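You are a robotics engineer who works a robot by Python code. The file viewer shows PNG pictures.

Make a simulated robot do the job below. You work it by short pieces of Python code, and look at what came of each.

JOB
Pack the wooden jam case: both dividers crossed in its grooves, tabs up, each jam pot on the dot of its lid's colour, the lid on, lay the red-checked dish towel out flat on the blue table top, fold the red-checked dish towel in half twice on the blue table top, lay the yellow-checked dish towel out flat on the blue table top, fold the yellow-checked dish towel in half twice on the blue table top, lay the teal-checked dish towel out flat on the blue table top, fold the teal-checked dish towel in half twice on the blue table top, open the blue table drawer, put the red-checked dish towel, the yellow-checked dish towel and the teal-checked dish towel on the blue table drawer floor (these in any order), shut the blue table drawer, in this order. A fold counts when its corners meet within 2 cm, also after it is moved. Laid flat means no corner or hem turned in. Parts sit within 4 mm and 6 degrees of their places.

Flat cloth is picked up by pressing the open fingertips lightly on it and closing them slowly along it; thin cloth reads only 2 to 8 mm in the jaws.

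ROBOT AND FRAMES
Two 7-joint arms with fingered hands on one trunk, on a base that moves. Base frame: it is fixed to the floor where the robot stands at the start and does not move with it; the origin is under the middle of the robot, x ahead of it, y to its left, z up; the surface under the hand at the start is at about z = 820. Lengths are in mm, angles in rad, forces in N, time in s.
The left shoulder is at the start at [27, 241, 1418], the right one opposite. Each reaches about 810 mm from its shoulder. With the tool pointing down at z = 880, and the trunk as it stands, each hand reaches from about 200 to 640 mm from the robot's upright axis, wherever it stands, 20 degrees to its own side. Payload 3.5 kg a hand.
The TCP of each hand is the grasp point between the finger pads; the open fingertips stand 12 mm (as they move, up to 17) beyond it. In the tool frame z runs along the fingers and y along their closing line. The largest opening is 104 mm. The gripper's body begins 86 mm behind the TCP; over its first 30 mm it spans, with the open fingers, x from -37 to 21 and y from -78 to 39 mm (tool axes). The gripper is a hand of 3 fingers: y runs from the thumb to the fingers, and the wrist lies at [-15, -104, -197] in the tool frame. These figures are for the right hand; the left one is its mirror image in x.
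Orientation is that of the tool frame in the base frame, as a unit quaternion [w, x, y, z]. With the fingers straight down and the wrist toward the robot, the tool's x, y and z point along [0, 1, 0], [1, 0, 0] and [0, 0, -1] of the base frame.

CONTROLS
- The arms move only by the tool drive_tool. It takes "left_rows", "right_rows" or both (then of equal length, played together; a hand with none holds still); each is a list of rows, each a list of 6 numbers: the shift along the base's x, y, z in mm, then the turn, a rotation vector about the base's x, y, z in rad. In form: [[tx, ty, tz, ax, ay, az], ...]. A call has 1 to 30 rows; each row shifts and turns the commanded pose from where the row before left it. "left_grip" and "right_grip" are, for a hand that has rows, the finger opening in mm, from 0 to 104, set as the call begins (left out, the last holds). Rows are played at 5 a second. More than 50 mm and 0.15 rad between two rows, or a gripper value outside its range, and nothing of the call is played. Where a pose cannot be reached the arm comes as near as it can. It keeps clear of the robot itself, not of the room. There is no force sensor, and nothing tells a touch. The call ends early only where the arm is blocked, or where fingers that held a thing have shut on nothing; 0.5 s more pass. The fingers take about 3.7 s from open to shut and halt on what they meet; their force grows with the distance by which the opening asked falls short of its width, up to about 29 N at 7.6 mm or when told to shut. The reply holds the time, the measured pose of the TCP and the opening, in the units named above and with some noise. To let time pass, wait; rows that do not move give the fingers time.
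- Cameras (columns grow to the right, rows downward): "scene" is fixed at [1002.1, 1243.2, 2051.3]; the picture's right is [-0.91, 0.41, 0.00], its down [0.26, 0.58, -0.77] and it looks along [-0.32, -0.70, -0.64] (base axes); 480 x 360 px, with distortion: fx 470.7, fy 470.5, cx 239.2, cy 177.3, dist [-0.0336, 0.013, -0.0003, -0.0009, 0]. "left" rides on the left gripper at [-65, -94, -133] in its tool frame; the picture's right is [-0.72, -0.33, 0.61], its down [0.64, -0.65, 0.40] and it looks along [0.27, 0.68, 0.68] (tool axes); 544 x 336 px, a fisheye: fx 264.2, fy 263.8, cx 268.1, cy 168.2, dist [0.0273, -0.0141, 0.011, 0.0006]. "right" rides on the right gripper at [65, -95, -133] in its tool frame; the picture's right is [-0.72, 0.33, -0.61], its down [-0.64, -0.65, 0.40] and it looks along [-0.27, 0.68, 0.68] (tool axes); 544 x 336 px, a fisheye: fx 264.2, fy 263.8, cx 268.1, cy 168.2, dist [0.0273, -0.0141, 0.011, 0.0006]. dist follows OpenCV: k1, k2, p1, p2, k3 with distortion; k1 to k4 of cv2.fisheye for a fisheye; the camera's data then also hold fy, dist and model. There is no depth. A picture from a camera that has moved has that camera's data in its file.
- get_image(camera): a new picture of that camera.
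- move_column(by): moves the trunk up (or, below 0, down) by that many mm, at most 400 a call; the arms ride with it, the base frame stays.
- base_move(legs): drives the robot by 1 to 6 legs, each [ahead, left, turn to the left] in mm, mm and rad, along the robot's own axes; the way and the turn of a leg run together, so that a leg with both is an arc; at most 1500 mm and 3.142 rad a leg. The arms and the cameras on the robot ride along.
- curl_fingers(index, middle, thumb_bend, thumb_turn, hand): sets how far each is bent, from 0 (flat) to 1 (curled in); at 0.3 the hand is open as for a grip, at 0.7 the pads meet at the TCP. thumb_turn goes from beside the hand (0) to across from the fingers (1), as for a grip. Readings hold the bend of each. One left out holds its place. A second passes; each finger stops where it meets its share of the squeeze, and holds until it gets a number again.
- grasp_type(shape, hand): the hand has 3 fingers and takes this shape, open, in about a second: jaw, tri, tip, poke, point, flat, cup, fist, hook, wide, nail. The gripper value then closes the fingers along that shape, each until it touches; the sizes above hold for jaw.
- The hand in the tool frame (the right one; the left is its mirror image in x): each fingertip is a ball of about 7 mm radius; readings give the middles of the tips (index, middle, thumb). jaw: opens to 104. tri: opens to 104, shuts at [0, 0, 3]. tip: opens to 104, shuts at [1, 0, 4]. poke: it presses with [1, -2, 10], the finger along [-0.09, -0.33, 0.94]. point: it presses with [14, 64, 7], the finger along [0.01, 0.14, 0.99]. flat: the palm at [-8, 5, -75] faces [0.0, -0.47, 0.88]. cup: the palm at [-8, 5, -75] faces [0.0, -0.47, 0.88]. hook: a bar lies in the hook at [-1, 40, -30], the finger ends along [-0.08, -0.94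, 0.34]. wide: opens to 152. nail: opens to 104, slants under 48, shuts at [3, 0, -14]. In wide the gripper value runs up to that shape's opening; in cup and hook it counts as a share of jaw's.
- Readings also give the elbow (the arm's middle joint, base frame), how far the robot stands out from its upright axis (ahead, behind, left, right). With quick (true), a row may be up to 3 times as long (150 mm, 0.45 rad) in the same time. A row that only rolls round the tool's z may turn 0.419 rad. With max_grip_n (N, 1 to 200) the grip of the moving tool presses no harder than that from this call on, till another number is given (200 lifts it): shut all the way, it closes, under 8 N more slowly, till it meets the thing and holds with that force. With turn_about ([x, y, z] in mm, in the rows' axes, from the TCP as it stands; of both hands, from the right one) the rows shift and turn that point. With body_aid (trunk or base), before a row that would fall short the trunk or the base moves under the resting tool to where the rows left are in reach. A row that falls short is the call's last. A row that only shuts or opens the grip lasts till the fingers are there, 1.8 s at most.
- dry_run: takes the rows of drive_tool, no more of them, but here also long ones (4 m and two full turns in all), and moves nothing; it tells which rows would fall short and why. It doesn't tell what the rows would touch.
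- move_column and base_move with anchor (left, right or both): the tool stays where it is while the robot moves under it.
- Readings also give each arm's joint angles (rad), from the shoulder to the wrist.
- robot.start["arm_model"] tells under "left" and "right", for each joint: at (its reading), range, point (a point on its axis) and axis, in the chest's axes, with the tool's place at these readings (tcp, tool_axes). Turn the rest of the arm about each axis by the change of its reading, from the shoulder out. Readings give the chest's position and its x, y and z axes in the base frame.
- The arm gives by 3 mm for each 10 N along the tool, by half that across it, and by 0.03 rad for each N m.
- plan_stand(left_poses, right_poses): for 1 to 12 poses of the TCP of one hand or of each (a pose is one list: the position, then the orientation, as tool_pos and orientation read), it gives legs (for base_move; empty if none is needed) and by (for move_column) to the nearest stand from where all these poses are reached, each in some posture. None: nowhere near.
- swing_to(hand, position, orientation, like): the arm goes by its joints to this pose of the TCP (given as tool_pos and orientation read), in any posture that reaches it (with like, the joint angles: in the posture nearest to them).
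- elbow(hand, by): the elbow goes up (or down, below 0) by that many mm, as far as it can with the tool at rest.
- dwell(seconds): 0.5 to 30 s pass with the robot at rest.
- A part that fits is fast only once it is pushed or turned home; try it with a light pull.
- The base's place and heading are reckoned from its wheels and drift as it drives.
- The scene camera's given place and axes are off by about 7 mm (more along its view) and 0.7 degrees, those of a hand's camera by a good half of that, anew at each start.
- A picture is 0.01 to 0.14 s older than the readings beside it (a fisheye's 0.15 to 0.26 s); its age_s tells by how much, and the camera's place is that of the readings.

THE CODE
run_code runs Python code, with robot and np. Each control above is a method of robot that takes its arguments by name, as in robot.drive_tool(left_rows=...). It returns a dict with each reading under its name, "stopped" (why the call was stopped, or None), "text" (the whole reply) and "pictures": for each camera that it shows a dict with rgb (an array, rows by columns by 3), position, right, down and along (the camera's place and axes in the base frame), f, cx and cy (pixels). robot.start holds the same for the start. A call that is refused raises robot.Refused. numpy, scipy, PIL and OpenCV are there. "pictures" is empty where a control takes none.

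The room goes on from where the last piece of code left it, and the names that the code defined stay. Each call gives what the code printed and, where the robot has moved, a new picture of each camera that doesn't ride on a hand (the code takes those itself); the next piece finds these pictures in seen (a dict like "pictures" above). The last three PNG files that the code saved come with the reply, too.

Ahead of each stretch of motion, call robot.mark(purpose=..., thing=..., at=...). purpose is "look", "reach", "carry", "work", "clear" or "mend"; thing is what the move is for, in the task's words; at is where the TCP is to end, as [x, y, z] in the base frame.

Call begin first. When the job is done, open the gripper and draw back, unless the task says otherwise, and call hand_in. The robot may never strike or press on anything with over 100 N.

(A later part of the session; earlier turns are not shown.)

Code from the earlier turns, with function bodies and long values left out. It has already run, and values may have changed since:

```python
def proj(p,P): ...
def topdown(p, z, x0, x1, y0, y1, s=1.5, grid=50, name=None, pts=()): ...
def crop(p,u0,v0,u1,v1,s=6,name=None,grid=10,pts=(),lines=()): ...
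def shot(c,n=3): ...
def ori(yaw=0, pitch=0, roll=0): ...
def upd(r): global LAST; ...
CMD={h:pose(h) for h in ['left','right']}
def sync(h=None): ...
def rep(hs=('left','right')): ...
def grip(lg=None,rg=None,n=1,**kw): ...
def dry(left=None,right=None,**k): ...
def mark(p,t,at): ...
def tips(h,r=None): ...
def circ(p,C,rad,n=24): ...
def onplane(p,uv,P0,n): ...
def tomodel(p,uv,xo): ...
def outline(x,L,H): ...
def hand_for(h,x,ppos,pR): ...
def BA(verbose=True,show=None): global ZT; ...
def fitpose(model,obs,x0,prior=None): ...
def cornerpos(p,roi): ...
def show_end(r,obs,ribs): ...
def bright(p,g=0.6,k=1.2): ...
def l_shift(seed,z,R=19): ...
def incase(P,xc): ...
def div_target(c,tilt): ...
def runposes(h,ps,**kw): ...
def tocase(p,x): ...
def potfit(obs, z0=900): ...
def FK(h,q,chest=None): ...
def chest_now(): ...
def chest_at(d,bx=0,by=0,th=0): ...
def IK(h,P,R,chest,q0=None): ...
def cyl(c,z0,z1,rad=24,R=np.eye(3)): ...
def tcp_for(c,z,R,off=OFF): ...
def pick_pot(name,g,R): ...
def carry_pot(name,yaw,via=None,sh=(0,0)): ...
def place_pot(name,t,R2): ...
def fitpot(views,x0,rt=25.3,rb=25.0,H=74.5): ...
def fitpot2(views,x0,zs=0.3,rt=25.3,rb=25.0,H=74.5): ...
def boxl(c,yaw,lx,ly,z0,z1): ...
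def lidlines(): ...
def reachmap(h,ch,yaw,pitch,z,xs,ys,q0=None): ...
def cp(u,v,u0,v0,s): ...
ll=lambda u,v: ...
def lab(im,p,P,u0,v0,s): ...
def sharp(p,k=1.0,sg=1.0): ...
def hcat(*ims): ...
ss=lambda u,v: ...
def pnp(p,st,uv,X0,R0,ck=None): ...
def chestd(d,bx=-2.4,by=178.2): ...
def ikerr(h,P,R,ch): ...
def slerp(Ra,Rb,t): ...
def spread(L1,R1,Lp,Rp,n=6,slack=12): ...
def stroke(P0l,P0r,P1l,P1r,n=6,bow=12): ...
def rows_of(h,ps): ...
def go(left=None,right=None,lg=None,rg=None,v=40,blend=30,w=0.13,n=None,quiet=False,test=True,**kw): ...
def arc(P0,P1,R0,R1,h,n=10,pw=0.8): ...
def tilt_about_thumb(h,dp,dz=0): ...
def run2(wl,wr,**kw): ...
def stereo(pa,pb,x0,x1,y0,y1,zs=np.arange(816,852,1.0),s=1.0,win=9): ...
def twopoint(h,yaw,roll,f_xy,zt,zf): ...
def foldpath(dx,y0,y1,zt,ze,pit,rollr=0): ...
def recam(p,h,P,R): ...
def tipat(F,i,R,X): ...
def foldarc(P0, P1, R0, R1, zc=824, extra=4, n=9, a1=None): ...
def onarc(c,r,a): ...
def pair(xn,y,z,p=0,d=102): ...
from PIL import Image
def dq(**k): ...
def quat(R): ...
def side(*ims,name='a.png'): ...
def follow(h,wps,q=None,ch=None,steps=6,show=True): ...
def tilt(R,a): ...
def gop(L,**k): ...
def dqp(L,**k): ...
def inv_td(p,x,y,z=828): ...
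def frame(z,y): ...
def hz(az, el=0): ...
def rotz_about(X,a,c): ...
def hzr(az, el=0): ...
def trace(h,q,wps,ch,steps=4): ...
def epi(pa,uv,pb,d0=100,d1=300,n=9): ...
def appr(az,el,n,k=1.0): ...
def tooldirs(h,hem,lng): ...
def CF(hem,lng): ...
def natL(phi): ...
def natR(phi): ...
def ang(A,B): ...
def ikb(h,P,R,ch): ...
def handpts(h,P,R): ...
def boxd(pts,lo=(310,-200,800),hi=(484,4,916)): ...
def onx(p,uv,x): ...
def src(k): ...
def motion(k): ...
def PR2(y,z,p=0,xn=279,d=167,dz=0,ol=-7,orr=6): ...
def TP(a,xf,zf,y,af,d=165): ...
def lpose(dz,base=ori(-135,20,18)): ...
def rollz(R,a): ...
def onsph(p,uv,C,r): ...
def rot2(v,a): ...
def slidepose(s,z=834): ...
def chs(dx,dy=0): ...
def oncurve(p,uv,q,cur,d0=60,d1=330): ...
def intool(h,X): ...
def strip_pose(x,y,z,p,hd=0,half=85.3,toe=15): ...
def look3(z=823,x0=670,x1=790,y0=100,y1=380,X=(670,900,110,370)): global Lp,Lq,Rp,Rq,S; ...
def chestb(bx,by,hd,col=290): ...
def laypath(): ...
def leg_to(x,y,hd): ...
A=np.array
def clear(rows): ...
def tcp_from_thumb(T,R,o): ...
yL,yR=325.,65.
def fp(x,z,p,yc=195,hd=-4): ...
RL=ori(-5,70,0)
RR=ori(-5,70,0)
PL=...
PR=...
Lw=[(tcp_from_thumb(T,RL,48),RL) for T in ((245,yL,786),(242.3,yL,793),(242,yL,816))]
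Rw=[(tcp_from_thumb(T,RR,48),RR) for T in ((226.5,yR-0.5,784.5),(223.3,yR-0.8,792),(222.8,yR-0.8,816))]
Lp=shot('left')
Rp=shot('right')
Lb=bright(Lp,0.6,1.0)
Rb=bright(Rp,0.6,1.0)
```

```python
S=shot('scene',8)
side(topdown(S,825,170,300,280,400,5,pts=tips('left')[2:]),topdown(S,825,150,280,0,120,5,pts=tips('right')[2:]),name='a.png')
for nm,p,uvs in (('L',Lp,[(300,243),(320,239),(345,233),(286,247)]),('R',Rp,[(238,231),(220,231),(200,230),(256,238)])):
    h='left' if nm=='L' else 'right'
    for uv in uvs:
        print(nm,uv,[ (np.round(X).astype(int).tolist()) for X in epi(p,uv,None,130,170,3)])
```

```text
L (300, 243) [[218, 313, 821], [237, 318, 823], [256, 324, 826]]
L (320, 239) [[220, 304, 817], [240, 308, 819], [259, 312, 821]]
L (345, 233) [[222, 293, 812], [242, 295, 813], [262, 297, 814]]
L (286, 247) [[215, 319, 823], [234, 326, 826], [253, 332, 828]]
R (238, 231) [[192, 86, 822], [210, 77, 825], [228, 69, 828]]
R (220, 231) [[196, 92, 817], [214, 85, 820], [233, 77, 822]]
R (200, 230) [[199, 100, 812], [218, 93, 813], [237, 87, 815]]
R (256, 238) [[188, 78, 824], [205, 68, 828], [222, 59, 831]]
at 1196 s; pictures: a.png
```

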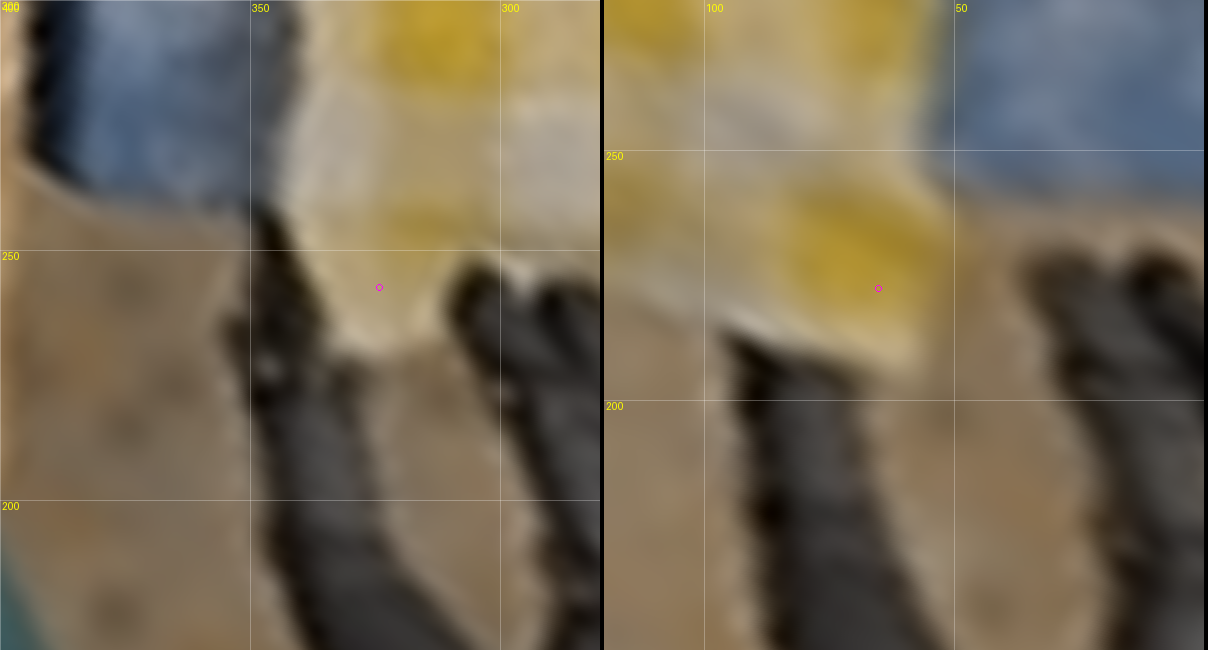

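```python
mark('reach','yellow-checked dish towel',[223.5,66,828])
go(left=[(A([243.,318.5,829.]),RL)],right=[(A([223.5,66,829.]),RR)],lg=0,rg=0,n=8,max_grip_n=18)
grip(lg=0,rg=0,n=1)
print(tips('left').round(1),tips('right').round(1))
Lp=shot('left');Rp=shot('right');S=shot('scene',8)
Lb=bright(Lp,0.6,1.0); Rb=bright(Rp,0.6,1.0)
side(crop(Lb,220,140,400,320,4,None),crop(Rb,140,140,320,320,4,None),name='a.png')
side(topdown(S,825,170,300,280,400,5,pts=tips('left')[2:]),topdown(S,825,150,280,0,120,5,pts=tips('right')[2:]),name='b.png')
```

```text
t 1198.3 rows 8 stopped None
left [241.7 318.2 830.1] [-4.8 70.2 -0.2] w 0.0 err [-1.3 -0.3  1.1] [-0.1 -0.2  0. ] q [0.89, 0.63, -1.65, 1.76, -1.27, -1.4, 2.04] elb [-52.0, 591.0, 923.0]
right [222.8  67.1 828.8] [-5.1 69.9  0.2] w 0.0 err [-0.7  1.1 -0.2] [0.1 0.1 0.1] q [0.66, 0.56, -1.42, 1.79, -1.35, -1.46, 1.85] elb [-86.0, -180.0, 885.0]
t 1198.8 stopped None [('left', 0.0, [241.8, 318.2, 830.1]), ('right', 0.0, [222.7, 67.2, 828.5])]
[[245.1 309.6 829.5]
 [247.8 328.1 832.1]
 [243.5 319.4 822.9]] [[229.   69.2 832.6]
 [225.4  53.7 828.6]
 [224.7  66.2 822.7]]
at 1199 s; pictures: scene, a.png, b.png
```

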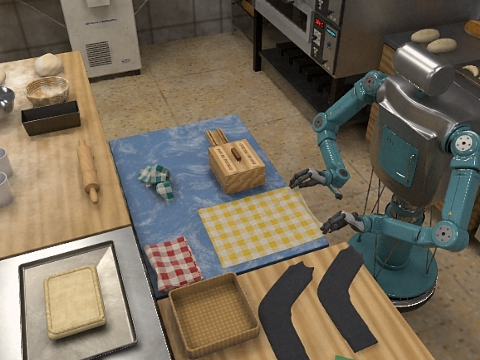

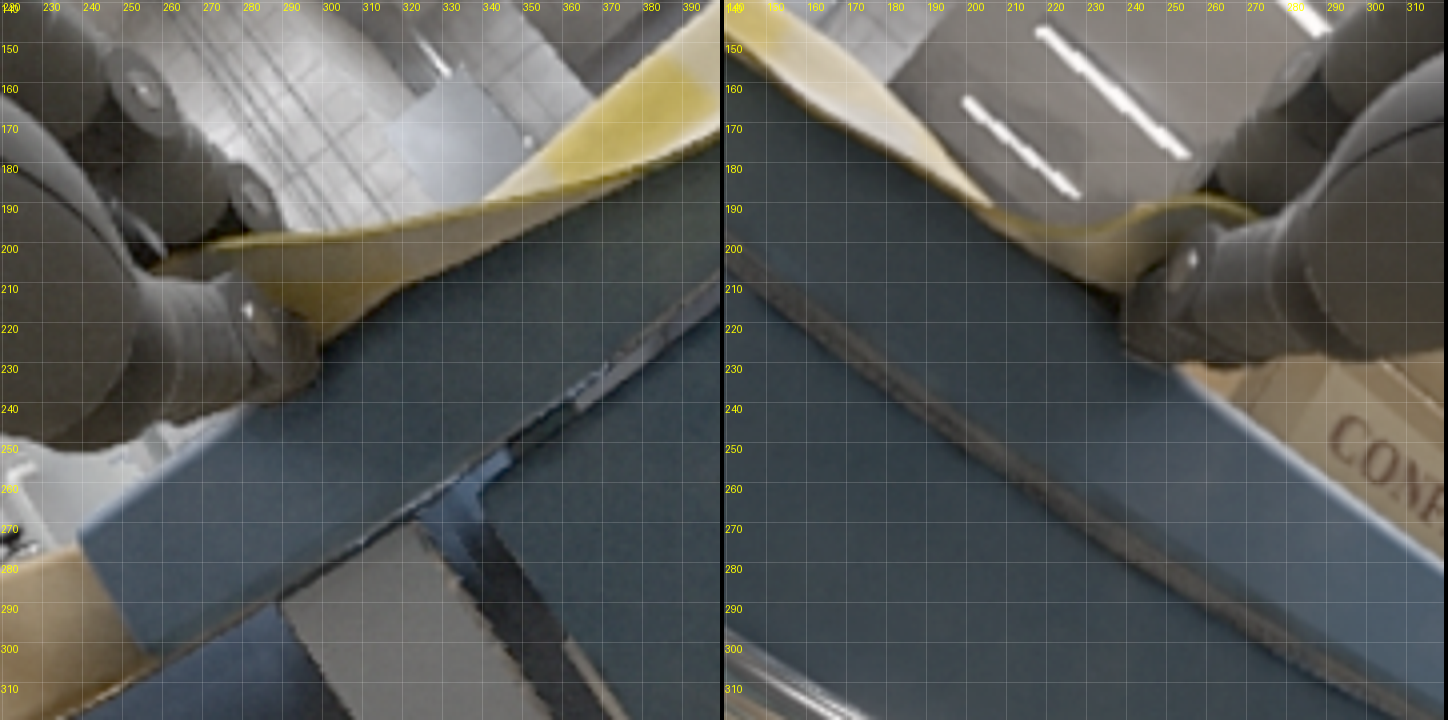

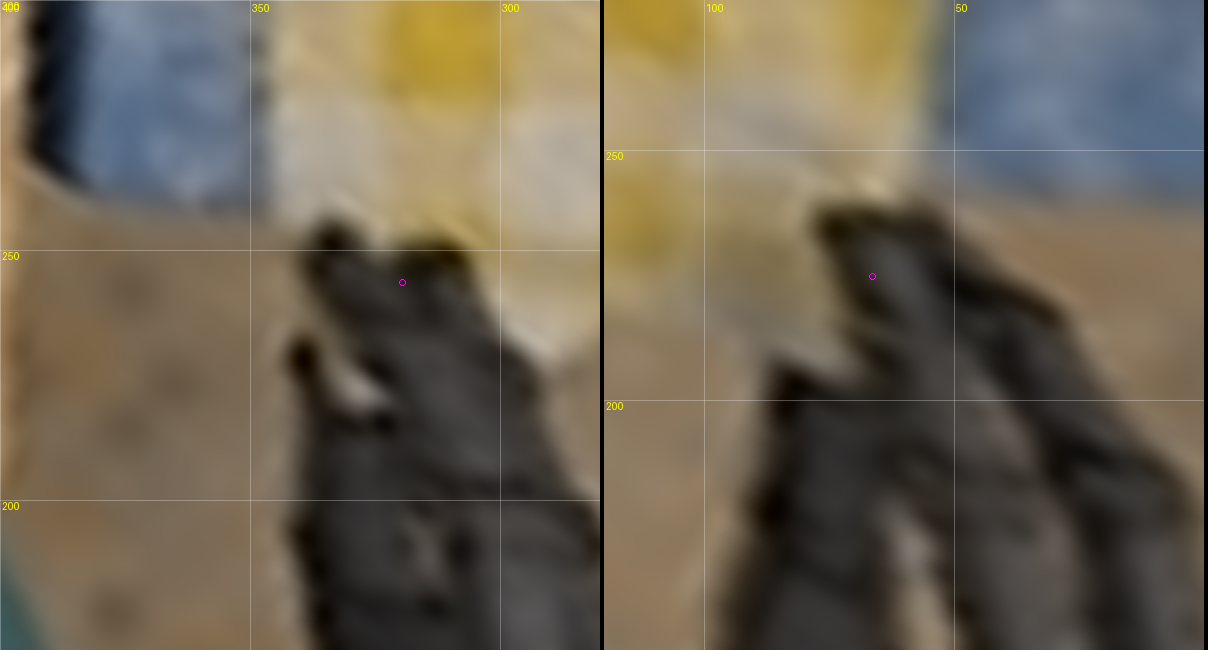

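```python
def fp(x,z,p,yc=192.5,hd=-4.3,half=127): return strip_pose(x,yc,z,p,hd,half,0)
W1=[fp(237,846,62),fp(253,874,32,191.5),fp(268,888,-3,190.5)]
print(dq(left=[a for a,b in W1],right=[b for a,b in W1],v=14))
mark('work','yellow-checked dish towel',[598,46,838])
gop(W1,v=14,blend=10,w=0.11)
r=upd(robot.elbow(hand='right',by=130)); sync(); rep()
Lp=shot('left');Rp=shot('right');S=shot('scene',4)
side(Image.fromarray(Lp['rgb']),Image.fromarray(Rp['rgb']),name='b.png')
topdown(S,820,180,730,-40,400,1.8,name='c.png')
```

```text
every row is in reach
t 1201.9 rows 13 stopped None
left [278.1 316.9 888. ] [-4.5 -2.9  0. ] w 0.0 err [ 0.6 -0.2  0. ] [ 0.  -0.1 -0.2] q [1.47, 0.57, -1.29, 1.76, 0.83, -1.43, 1.05] elb [43.0, 577.0, 1053.0]
right [259.4  64.2 887.8] [-4.3 -2.9  0.1] w 0.0 err [ 0.9  0.3 -0.2] [ 0.  -0.1  0. ] q [1.13, 0.45, -0.86, 1.87, 0.53, -1.76, 0.98] elb [26.0, -156.0, 972.0]
left [278.2 317.  887.2] [-4.4 -2.8 -0. ] w 0.0 err [0. 0. 0.] [0. 0. 0.] q [1.47, 0.57, -1.29, 1.77, 0.83, -1.43, 1.05] elb [43.0, 577.0, 1052.0]
right [260.   64.2 887.4] [-4.5 -2.8 -0. ] w 0.0 err [0. 0. 0.] [0. 0. 0.] q [1.7, 0.63, -1.6, 1.87, 0.91, -1.4, 1.4] elb [50.0, -198.0, 1105.0]
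at 1203 s; pictures: scene, b.png, c.png
```

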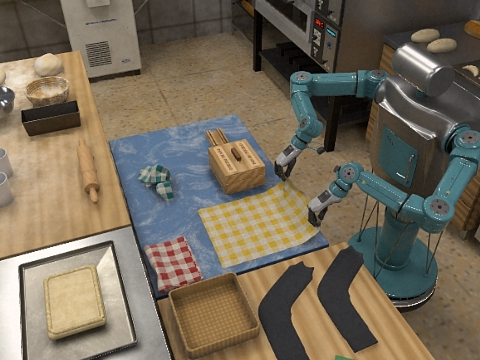

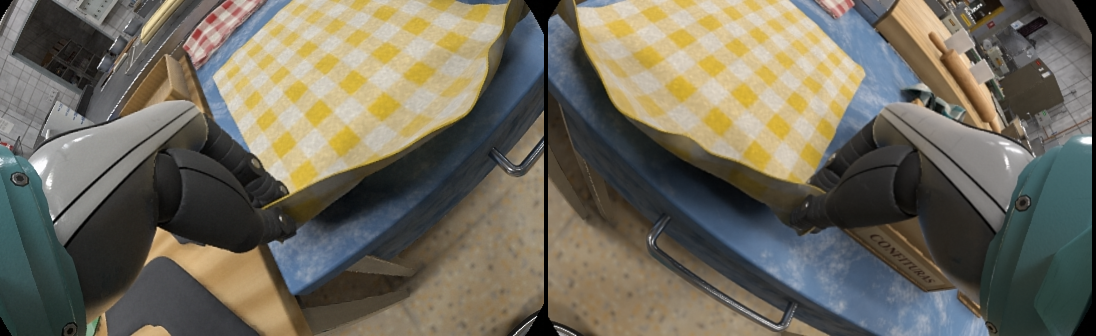

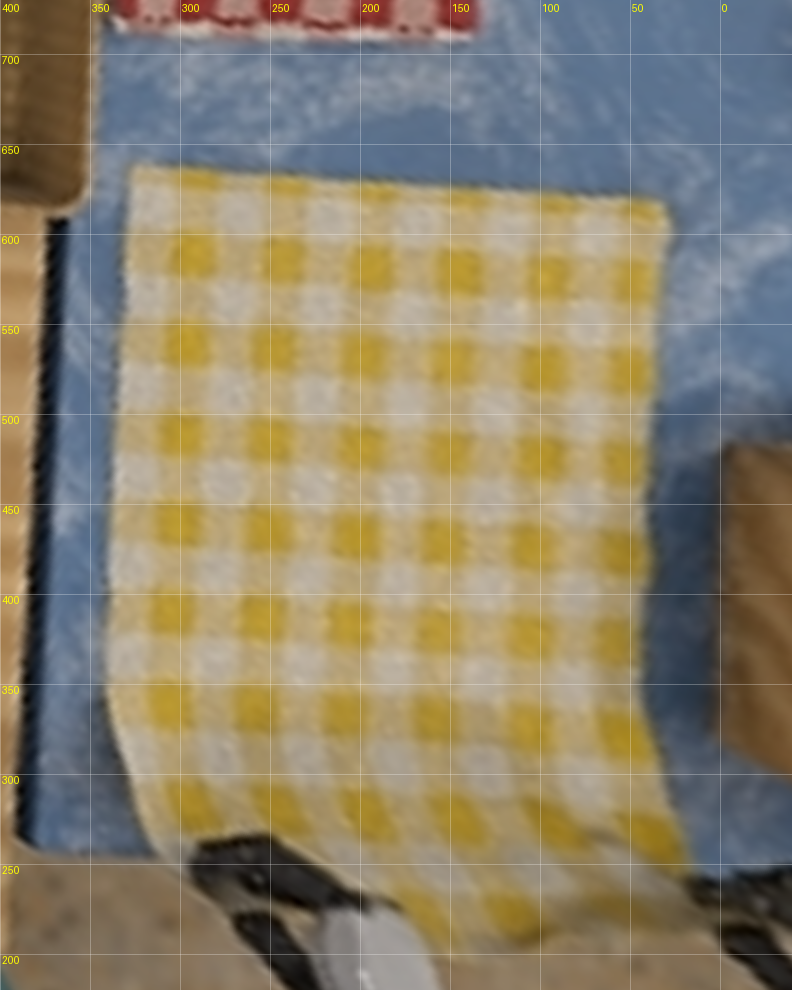

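```python
gop([fp(274,894,-6,190.3,half=129)],v=8,quiet=True)
r=upd(robot.base_move(legs=[[272,-18,0]])); print(r['stopped'],r['robot x, y, heading']); sync(); rep()
Lp=shot('left');Rp=shot('right');S=shot('scene',4)
side(Image.fromarray(Lp['rgb']),Image.fromarray(Rp['rgb']),name='b.png')
side(topdown(Lp,821,380,680,0,360,2),topdown(Rp,821,380,680,0,360,2),name='a.png')
topdown(S,820,330,730,-40,400,1.8,name='c.png')
```

```text
None [-32.7, 175.3, 0.01]
left [555.9 299.2 894.4] [-4.1 -6.1  0. ] w 0.0 err [0. 0. 0.] [0. 0. 0.] q [1.5, 0.54, -1.27, 1.69, 0.9, -1.45, 1.0] elb [321.0, 551.0, 1058.0]
right [536.3  42.9 894. ] [-4.5 -6.2  0.2] w 0.0 err [0. 0. 0.] [0. 0. 0.] q [1.71, 0.62, -1.57, 1.81, 1.0, -1.4, 1.32] elb [324.0, -215.0, 1108.0]
at 1207 s; pictures: scene, b.png, a.png, c.png
```

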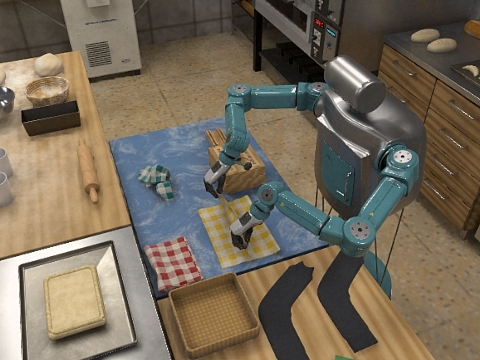

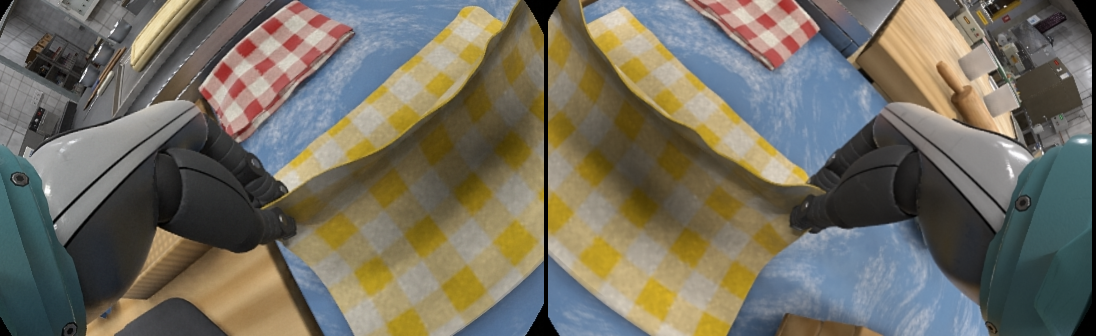

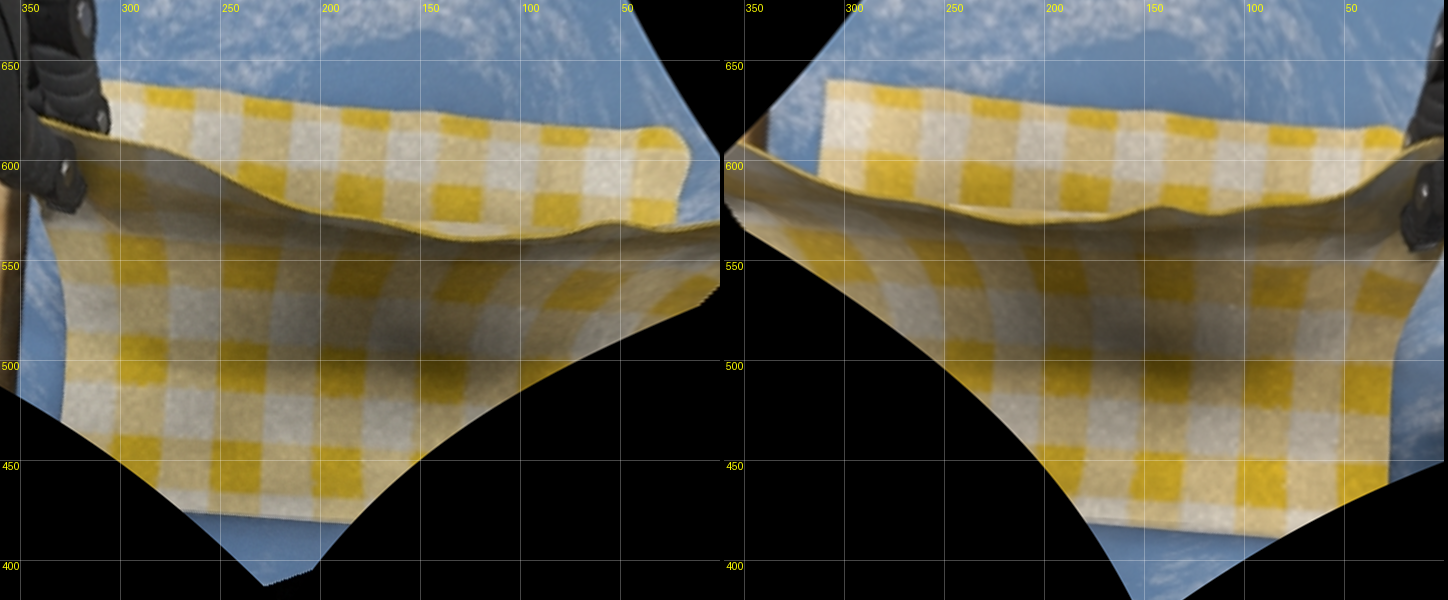

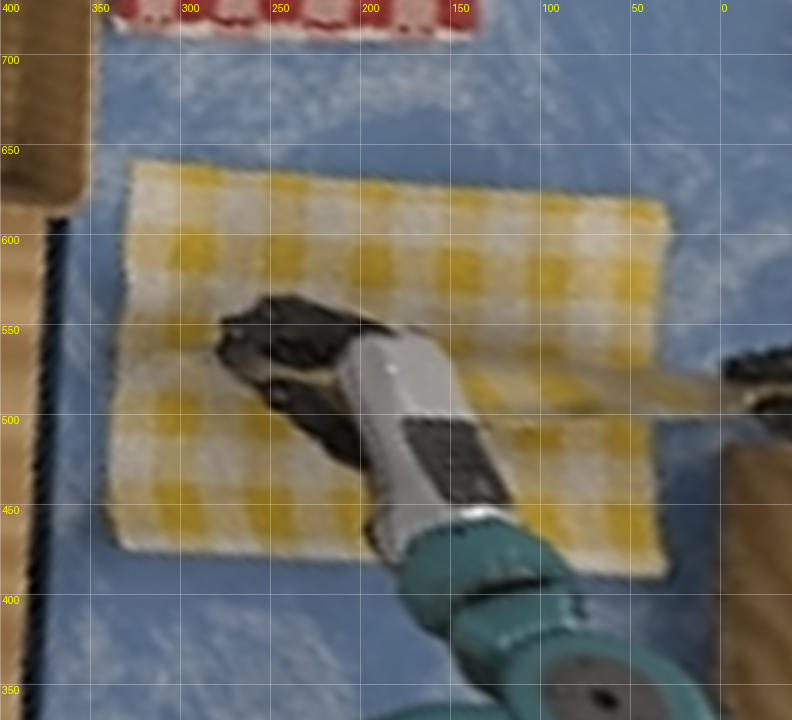

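```python
RF=ori(-4.9,-24,0)
Lw=[(A([590,295,866.]),ori(-4.7,-15,0)),(A([611,292.5,842.]),RF)]
Rw=[(A([569,38.5,866.]),ori(-4.7,-15,0)),(A([589,36,842.]),RF)]
print(dq(left=Lw,right=Rw,v=12)); follow('left',Lw); follow('right',Rw)
mark('work','yellow-checked dish towel',Rw[-1][0])
go(left=Lw,right=Rw,v=11,blend=10)
Lp=shot('left');Rp=shot('right');S=shot('scene',4)
side(Image.fromarray(Lp['rgb']),Image.fromarray(Rp['rgb']),name='b.png')
side(topdown(Lp,823,480,680,0,360,2),topdown(Rp,823,480,680,0,360,2),name='a.png')
topdown(S,822,330,730,-40,400,1.8,name='c.png')
```

```text
every row is in reach
   [590. 295. 866.] [ 1.51  0.38 -1.28  1.3   1.02 -1.42  0.78] 0.0 [ 340.  506. 1058.]
   [611.  292.5 842. ] [ 1.54  0.18 -1.27  0.84  1.12 -1.41  0.53] 0.0 [ 353.  446. 1064.]
   [569.   38.5 866. ] [ 1.67  0.51 -1.56  1.48  1.15 -1.35  1.1 ] 0.0 [ 338. -186. 1097.]
   [589.  36. 842.] [ 1.64  0.38 -1.53  1.12  1.29 -1.36  0.86] 0.0 [ 351. -147. 1086.]
t 1209.5 rows 9 stopped None
left [611.3 292.1 841.9] [ -5.1 -23.7  -0.2] w 0.0 err [ 0.3 -0.4 -0.1] [-0.2 -0.3 -0.1] q [1.54, 0.19, -1.26, 0.85, 1.11, -1.41, 0.53] elb [353.0, 448.0, 1062.0]
right [588.2  35.8 842.8] [ -5.  -23.9   0. ] w 0.0 err [-0.8 -0.2  0.8] [ 0.  -0.1 -0.1] q [1.63, 0.38, -1.52, 1.13, 1.28, -1.36, 0.87] elb [350.0, -148.0, 1085.0]
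at 1210 s; pictures: scene, b.png, a.png, c.png
```

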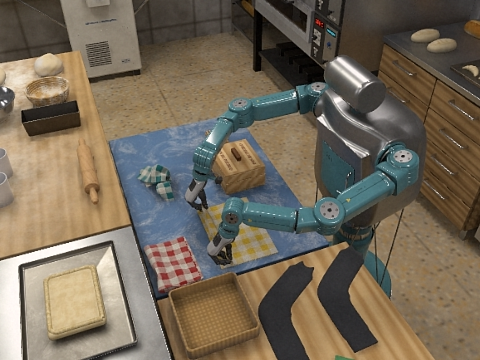

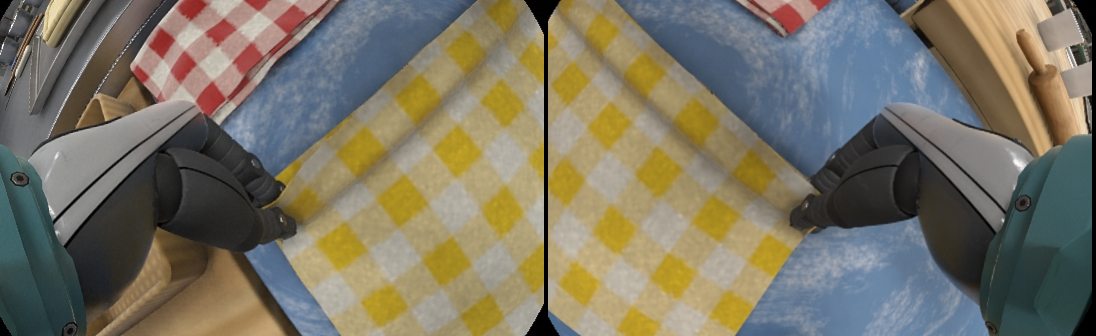

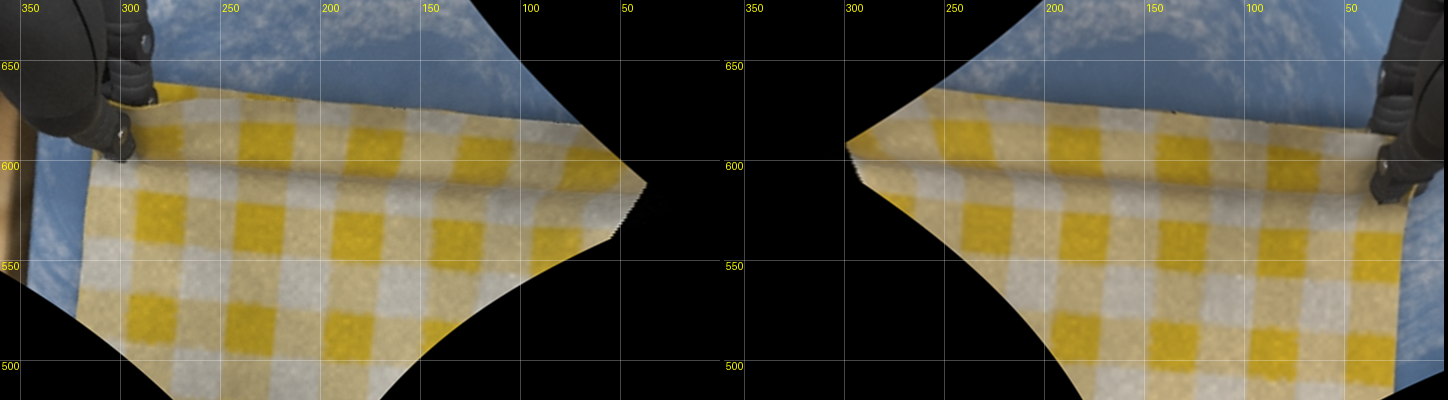

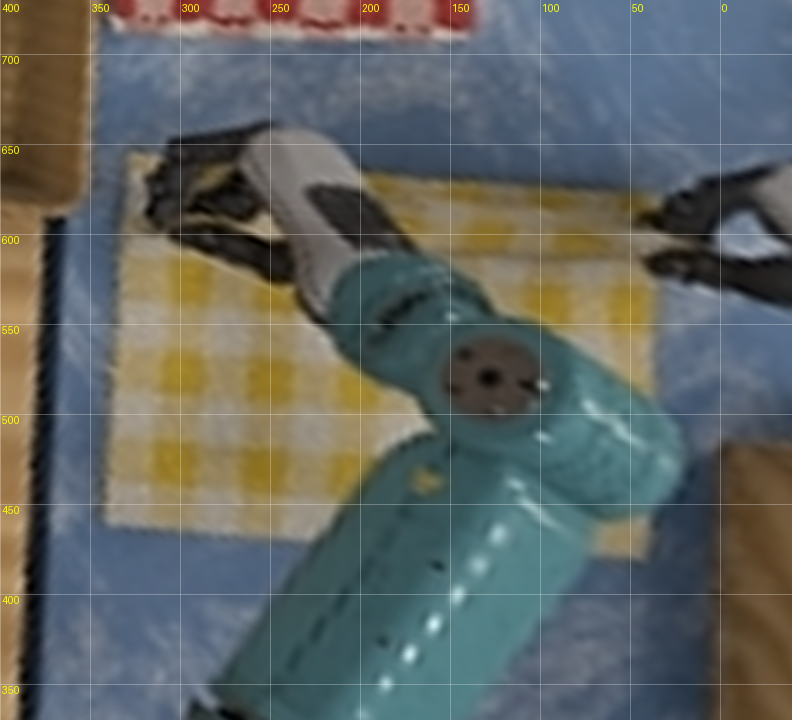

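```python
mark('clear','yellow-checked dish towel',[605,40,900])
PLc=A([613,292.5,845.]); PRc=A([591,36,845.])
go(left=[(PLc,RF)],right=[(PRc,RF)],n=5,lg=20,rg=20,quiet=True)
Lw=[(PLc-24*RF[:,2]+[2,0,0],RF),(A([618,290,905.]),ori(-15,-10,0))]
Rw=[(PRc-24*RF[:,2]+[2,0,0],RF),(A([605,45,905.]),ori(-2,-10,0))]
print(dq(left=Lw,right=Rw,v=14))
go(left=Lw,right=Rw,v=14,blend=8)
Lp=shot('left');Rp=shot('right');S=shot('scene',4)
side(Image.fromarray(Lp['rgb']),Image.fromarray(Rp['rgb']),name='b.png')
side(topdown(Lp,824,400,680,0,360,2),topdown(Rp,824,400,680,0,360,2),name='a.png')
topdown(S,822,330,730,-40,400,1.8,name='c.png')
```

```text
every row is in reach
t 1212.9 rows 6 stopped None
left [618.4 290.2 905. ] [-15.1  -9.9  -0.1] w 20.2 err [0.4 0.2 0. ] [-0.1 -0.1 -0.1] q [1.57, 0.37, -1.25, 1.23, 1.07, -1.34, 0.55] elb [345.0, 502.0, 1077.0]
right [604.3  45.7 905.5] [-1.8 -9.9  0. ] w 23.5 err [-0.7  0.7  0.5] [ 0.  -0.1  0.2] q [1.74, 0.47, -1.55, 1.38, 1.15, -1.31, 1.01] elb [345.0, -172.0, 1117.0]
at 1213 s; pictures: scene, b.png, a.png, c.png
```

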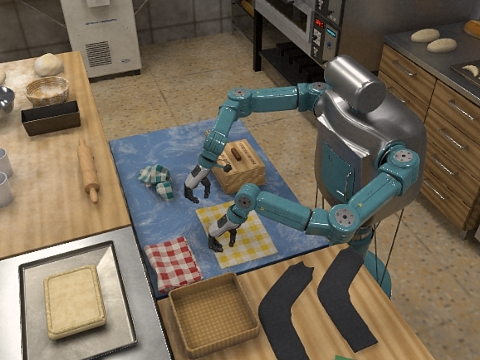

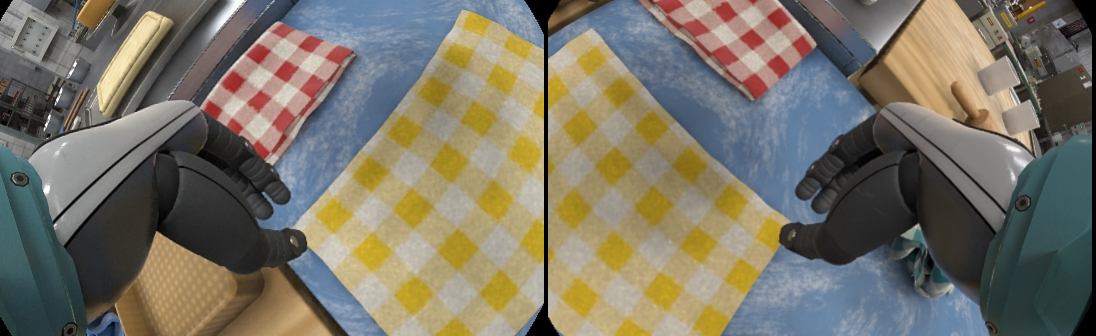

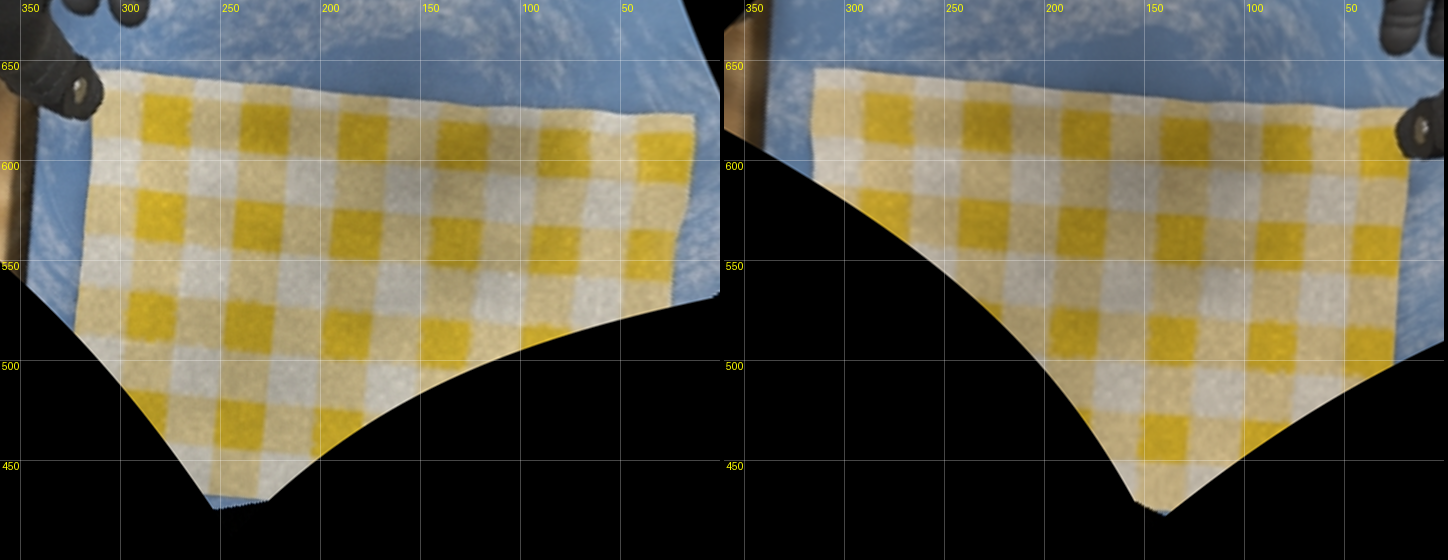

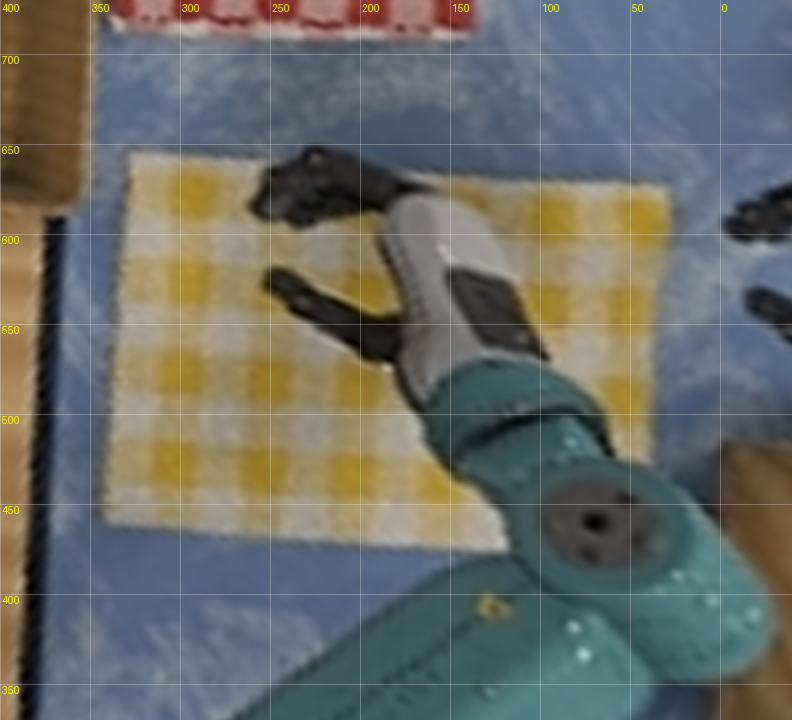

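```python
mark('reach','yellow-checked dish towel',[590,82,833])
r=upd(robot.base_move(legs=[[-100,0,0]])); print(r['stopped'],r['robot x, y, heading']); sync(); rep()
Lp=shot('left');Rp=shot('right')
side(topdown(Lp,824,300,680,-40,380,1.8),topdown(Rp,824,300,680,-40,380,1.8),name='a.png')
C0=A([531.,171.]); C1=A([360.,178.]); TH=90.; H0=-4.2
aL=A([-65.,85.]); aR=A([65.,-85.])
def slidepose(s,z=832.6):
    C=C0+(C1-C0)*s+A([0,6*np.sin(np.pi*s)]); a=TH*s
    return (np.r_[C+rot2(aL,a+H0),z],ori(-105+a,0,0)),(np.r_[C+rot2(aR,a+H0),z],ori(3+a,0,0))
SL=[slidepose(s) for s in np.linspace(0,1,13)]
pre=[slidepose(0,872),slidepose(0,842)]
print(dq(left=[a for a,b in pre+SL],right=[b for a,b in pre+SL],v=45))
print([round(np.linalg.norm(handpts('left',*l)[:,None]-handpts('right',*r)[None],axis=2).min()) for l,r in SL],[round(boxd(handpts('right',*r))) for l,r in SL])
follow('left',[a for a,b in pre+SL[3::3]]); follow('right',[b for a,b in pre+SL[3::3]])
```

```text
None [-129.8, 176.5, 0.012]
left [517.6 290.7 904.7] [-14.9 -10.1  -0.1] w 20.2 err [0. 0. 0.] [0. 0. 0.] q [1.57, 0.37, -1.25, 1.23, 1.07, -1.34, 0.55] elb [243.0, 502.0, 1077.0]
right [503.7  46.1 905. ] [ -1.7 -10.   -0.1] w 23.5 err [0. 0. 0.] [0. 0. 0.] q [1.74, 0.47, -1.55, 1.39, 1.15, -1.31, 1.01] elb [245.0, -173.0, 1117.0]
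every row is in reach
[51, 51, 51, 51, 51, 51, 51, 51, 51, 51, 51, 51, 51] [47, 50, 54, 60, 66, 74, 83, 93, 101, 108, 116, 118, 120]
   [472.4  260.53 872.  ] [ 1.5   0.19 -1.05  0.72  1.68 -1.54 -1.38] 0.0 [ 250.  451. 1058.]
   [472.4  260.53 842.  ] [ 1.46  0.17 -1.06  0.67  1.67 -1.51 -1.44] 0.0 [ 248.  445. 1046.]
   [399.85 237.28 832.6 ] [ 1.24  0.49 -1.08  1.52  1.44 -1.2  -0.61] 0.0 [202. 537. 995.]
   [340.75 202.37 832.6 ] [ 1.12  0.52 -1.11  1.94  0.97 -1.2   0.17] 0.0 [182. 546. 969.]
   [297.61 160.62 832.6 ] [ 1.03  0.35 -1.17  2.12  0.53 -1.51  0.76] 0.0 [180. 496. 935.]
   [270.47 119.4  832.6 ] [ 0.98  0.08 -1.27  2.06  0.22 -1.86  1.14] 0.0 [175. 416. 915.]
   [589.6   81.47 872.  ] [ 1.67  0.23 -1.57  0.95  1.04 -1.01  0.83] 0.0 [ 261. -104. 1093.]
   [589.6   81.47 842.  ] [ 1.62  0.21 -1.59  0.91  1.01 -0.96  0.84] 0.0 [ 259.  -99. 1078.]
   [576.65 116.7  832.6 ] [ 1.57  0.2  -1.53  0.88  1.22 -0.83  0.33] 0.0 [ 258.  -96. 1067.]
   [550.25 158.63 832.6 ] [ 1.54  0.15 -1.43  0.82  1.46 -0.86 -0.22] 0.0 [ 257.  -80. 1059.]
   [507.89 200.37 832.6 ] [ 1.51  0.08 -1.35  0.79  1.62 -0.99 -0.66] 0.0 [ 256.  -59. 1052.]
   [449.53 236.6  832.6 ] [ 1.48  0.03 -1.32  0.83  1.72 -1.14 -0.96] 0.0 [ 254.  -44. 1046.]
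at 1214 s; pictures: scene, a.png
```

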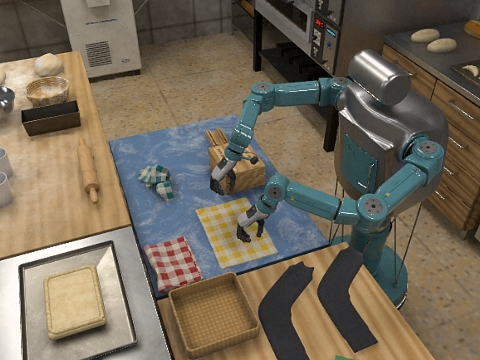

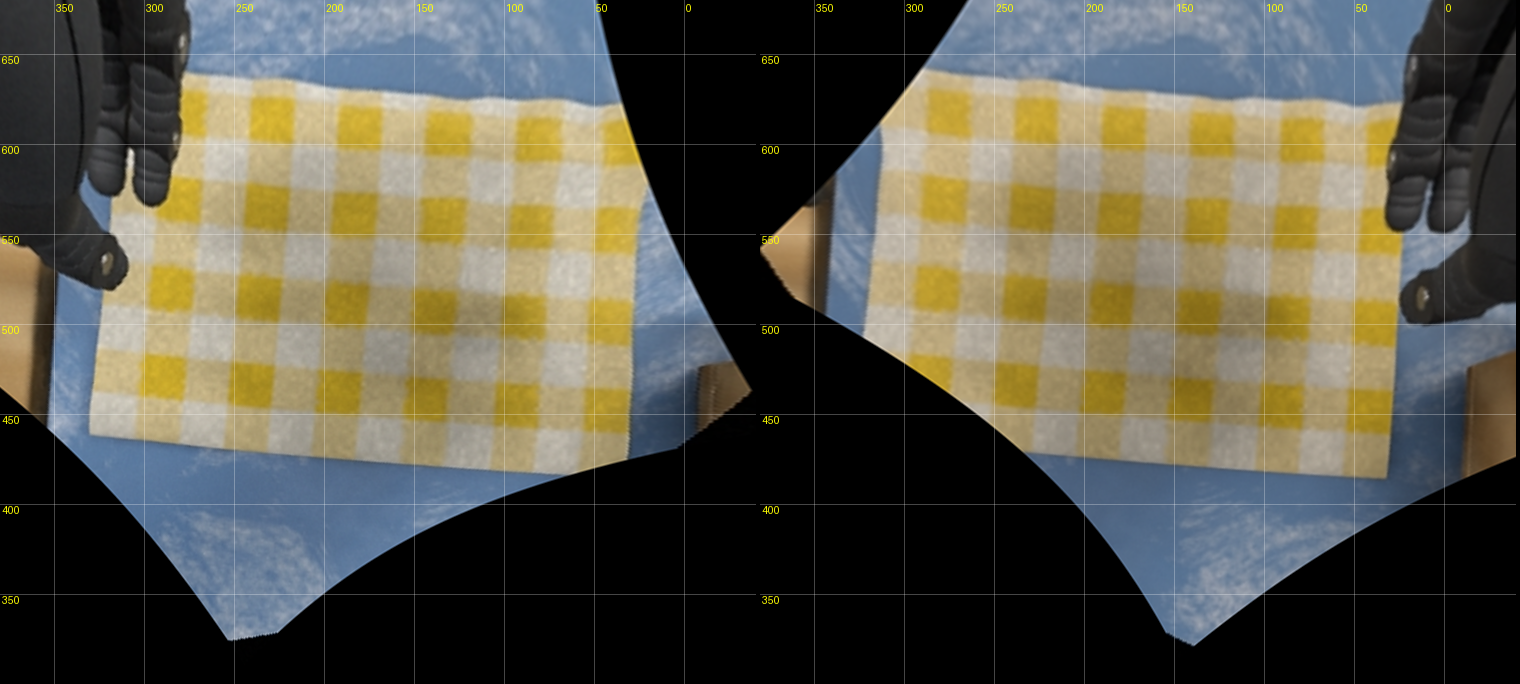

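```python
C0=A([530.,172.])
SL=[slidepose(s) for s in np.linspace(0,1,13)]
pre=[slidepose(0,872),slidepose(0,842)]
mark('reach','yellow-checked dish towel',SL[0][1][0])
gop(pre,v=26,blend=15,quiet=True)
gop([SL[0]],v=6); print(np.round(tips('left'),1),np.round(tips('right'),1))
mark('work','yellow-checked dish towel',SL[-1][1][0])
gop(SL[1:7],v=9,w=0.07,blend=3)
S=shot('scene',n=4);Rp=shot('right',n=4);Lp=shot('left',n=4)
side(topdown(Lp,824,220,680,-40,380,1.8,pts=tips('left')),topdown(Rp,824,220,680,-40,380,1.8,pts=tips('right')),name='a.png')
topdown(S,823,200,730,-40,400,1.6,name='c.png')
```

```text
t 1219.4 rows 3 stopped None
left [470.8 262.2 833.5] [-104.9   -0.1    0.1] w 20.2 err [-0.6  0.7  0.9] [ 0.1 -0.1  0.1] q [1.44, 0.17, -1.04, 0.67, 1.65, -1.5, -1.45] elb [246.0, 445.0, 1041.0]
right [588.4  82.1 833.1] [ 3.1 -0.2  0. ] w 20.8 err [-0.2 -0.4  0.5] [-0.   0.2  0.1] q [1.58, 0.21, -1.55, 0.9, 0.98, -0.96, 0.83] elb [257.0, -96.0, 1070.0]
[[460.8 247.9 829. ]
 [477.7 243.1 828.8]
 [475.4 278.7 830.4]] [[603.8  88.5 830.5]
 [604.7  71.7 829.9]
 [576.2  83.4 832.2]]
t 1223.7 rows 18 stopped None
left [339.1 203.  833.7] [-60.1  -0.1   0.1] w 20.6 err [-1.2  0.1  1.1] [ 0.1 -0.1 -0.1] q [1.19, 0.55, -1.19, 1.95, 1.0, -1.16, 0.21] elb [187.0, 552.0, 984.0]
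right [549.4 158.8 833.3] [48.1  0.3 -0. ] w 19.7 err [-0.3 -0.3  0.7] [ 0.2 -0.2  0.1] q [1.53, 0.15, -1.4, 0.82, 1.44, -0.87, -0.22] elb [256.0, -80.0, 1056.0]
at 1224 s; pictures: scene, a.png, c.png
```

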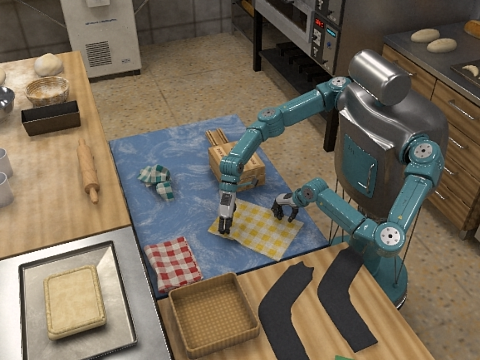

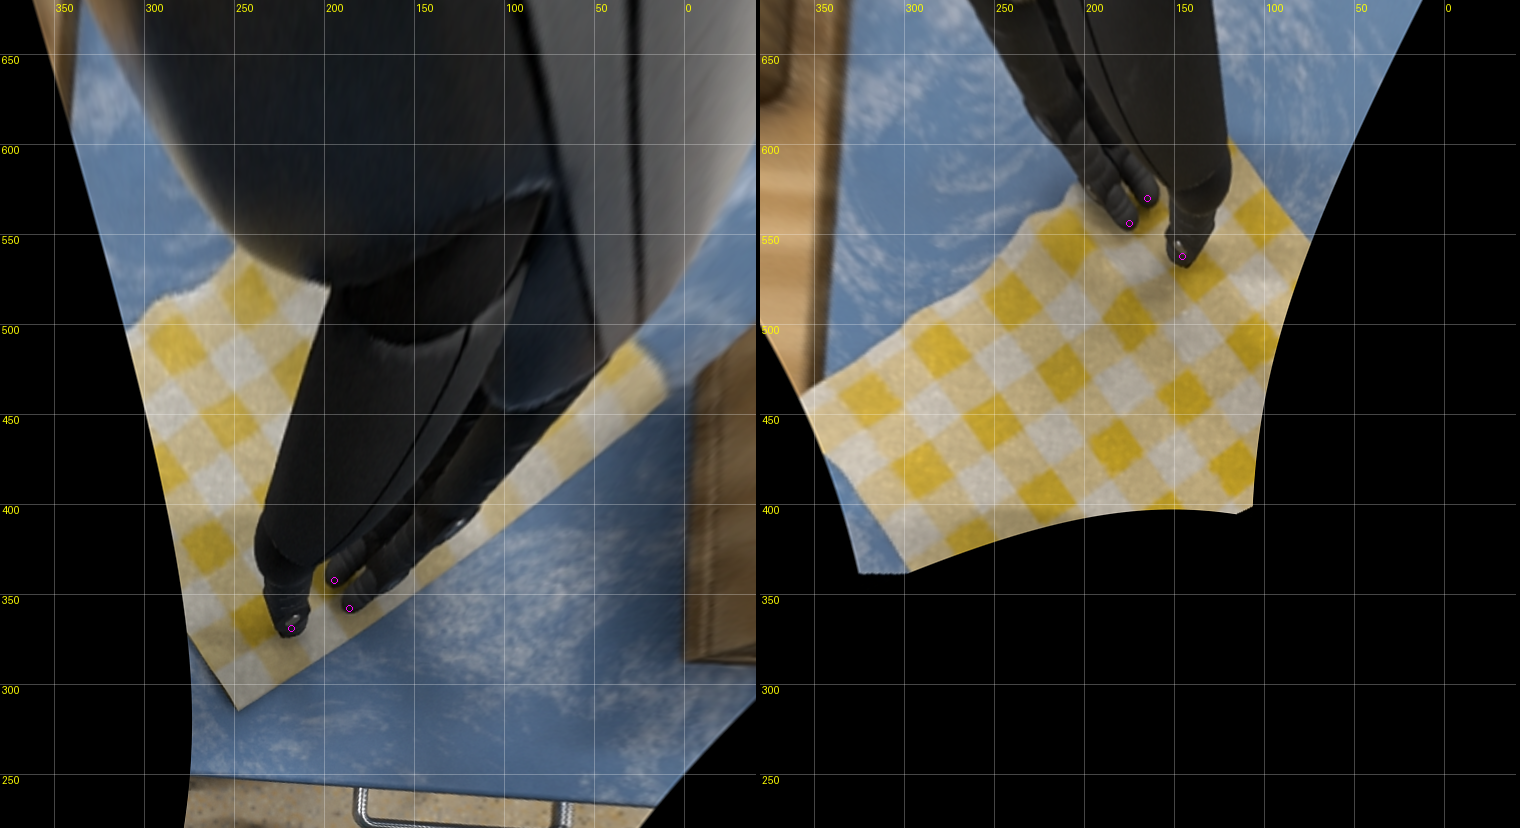

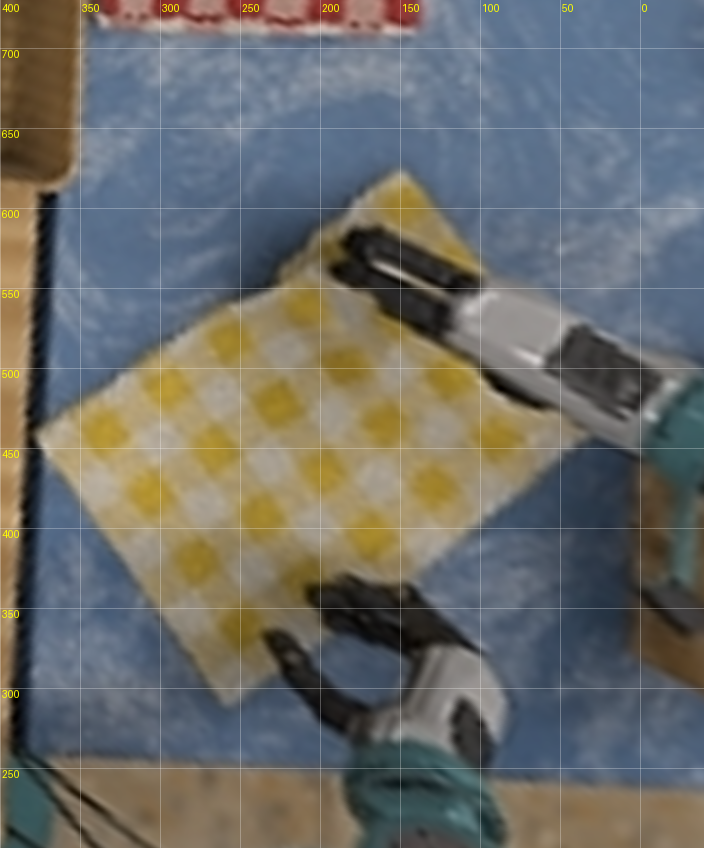

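```python
Cc=A([455.,189.4]); C1=A([360.,180.]); h0=36.3; h1=85.8
bL=rot2(CMD['left'][0][:2]-Cc,-h0); bR=rot2(CMD['right'][0][:2]-Cc,-h0); print(bL,bR)
def sp2(s,z=831.3):
    C=Cc+(C1-Cc)*s; a=(h1-h0)*s
    return (np.r_[C+rot2(bL,h0+a),z],ori(-60+a,0,0)),(np.r_[C+rot2(bR,h0+a),z],ori(48+a,0,0))
SL=[sp2(s) for s in np.linspace(0,1,8)]
print(SL[-1][0][0],SL[-1][1][0])
print(dq(left=[a for a,b in SL],right=[b for a,b in SL],v=20))
mark('work','yellow-checked dish towel',SL[-1][1][0])
gop(SL,v=8,w=0.06,blend=1.5)
S=shot('scene',n=4);Rp=shot('right',n=4);Lp=shot('left',n=4)
side(topdown(Lp,824,180,560,20,360,2,pts=tips('left')),topdown(Rp,824,180,560,20,360,2,pts=tips('right')),name='a.png')
topdown(S,823,180,630,-40,400,1.6,name='c.png')
side(Image.fromarray(Lp['rgb']),Image.fromarray(Rp['rgb']),name='b.png')
```

```text
[-84.5   78.79] [ 58.44 -80.49]
[275.23 101.5  831.3 ] [444.55 232.38 831.3 ]
every row is in reach
t 1228.2 rows 20 stopped None
left [274.3 101.9 833.6] [-10.6   0.2   0.1] w 19.1 err [-0.9  0.4  2.3] [ 0.1 -0.2 -0.1] q [1.06, 0.02, -1.34, 1.98, 0.26, -1.88, 1.28] elb [190.0, 397.0, 933.0]
right [444.6 232.4 833.4] [97.5  0.2 -0.2] w 19.9 err [0.  0.  2.1] [ 0.2 -0.2 -0. ] q [1.48, 0.02, -1.29, 0.8, 1.73, -1.2, -1.06] elb [252.0, -41.0, 1045.0]
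at 1228 s; pictures: scene, a.png, c.png, b.png
```

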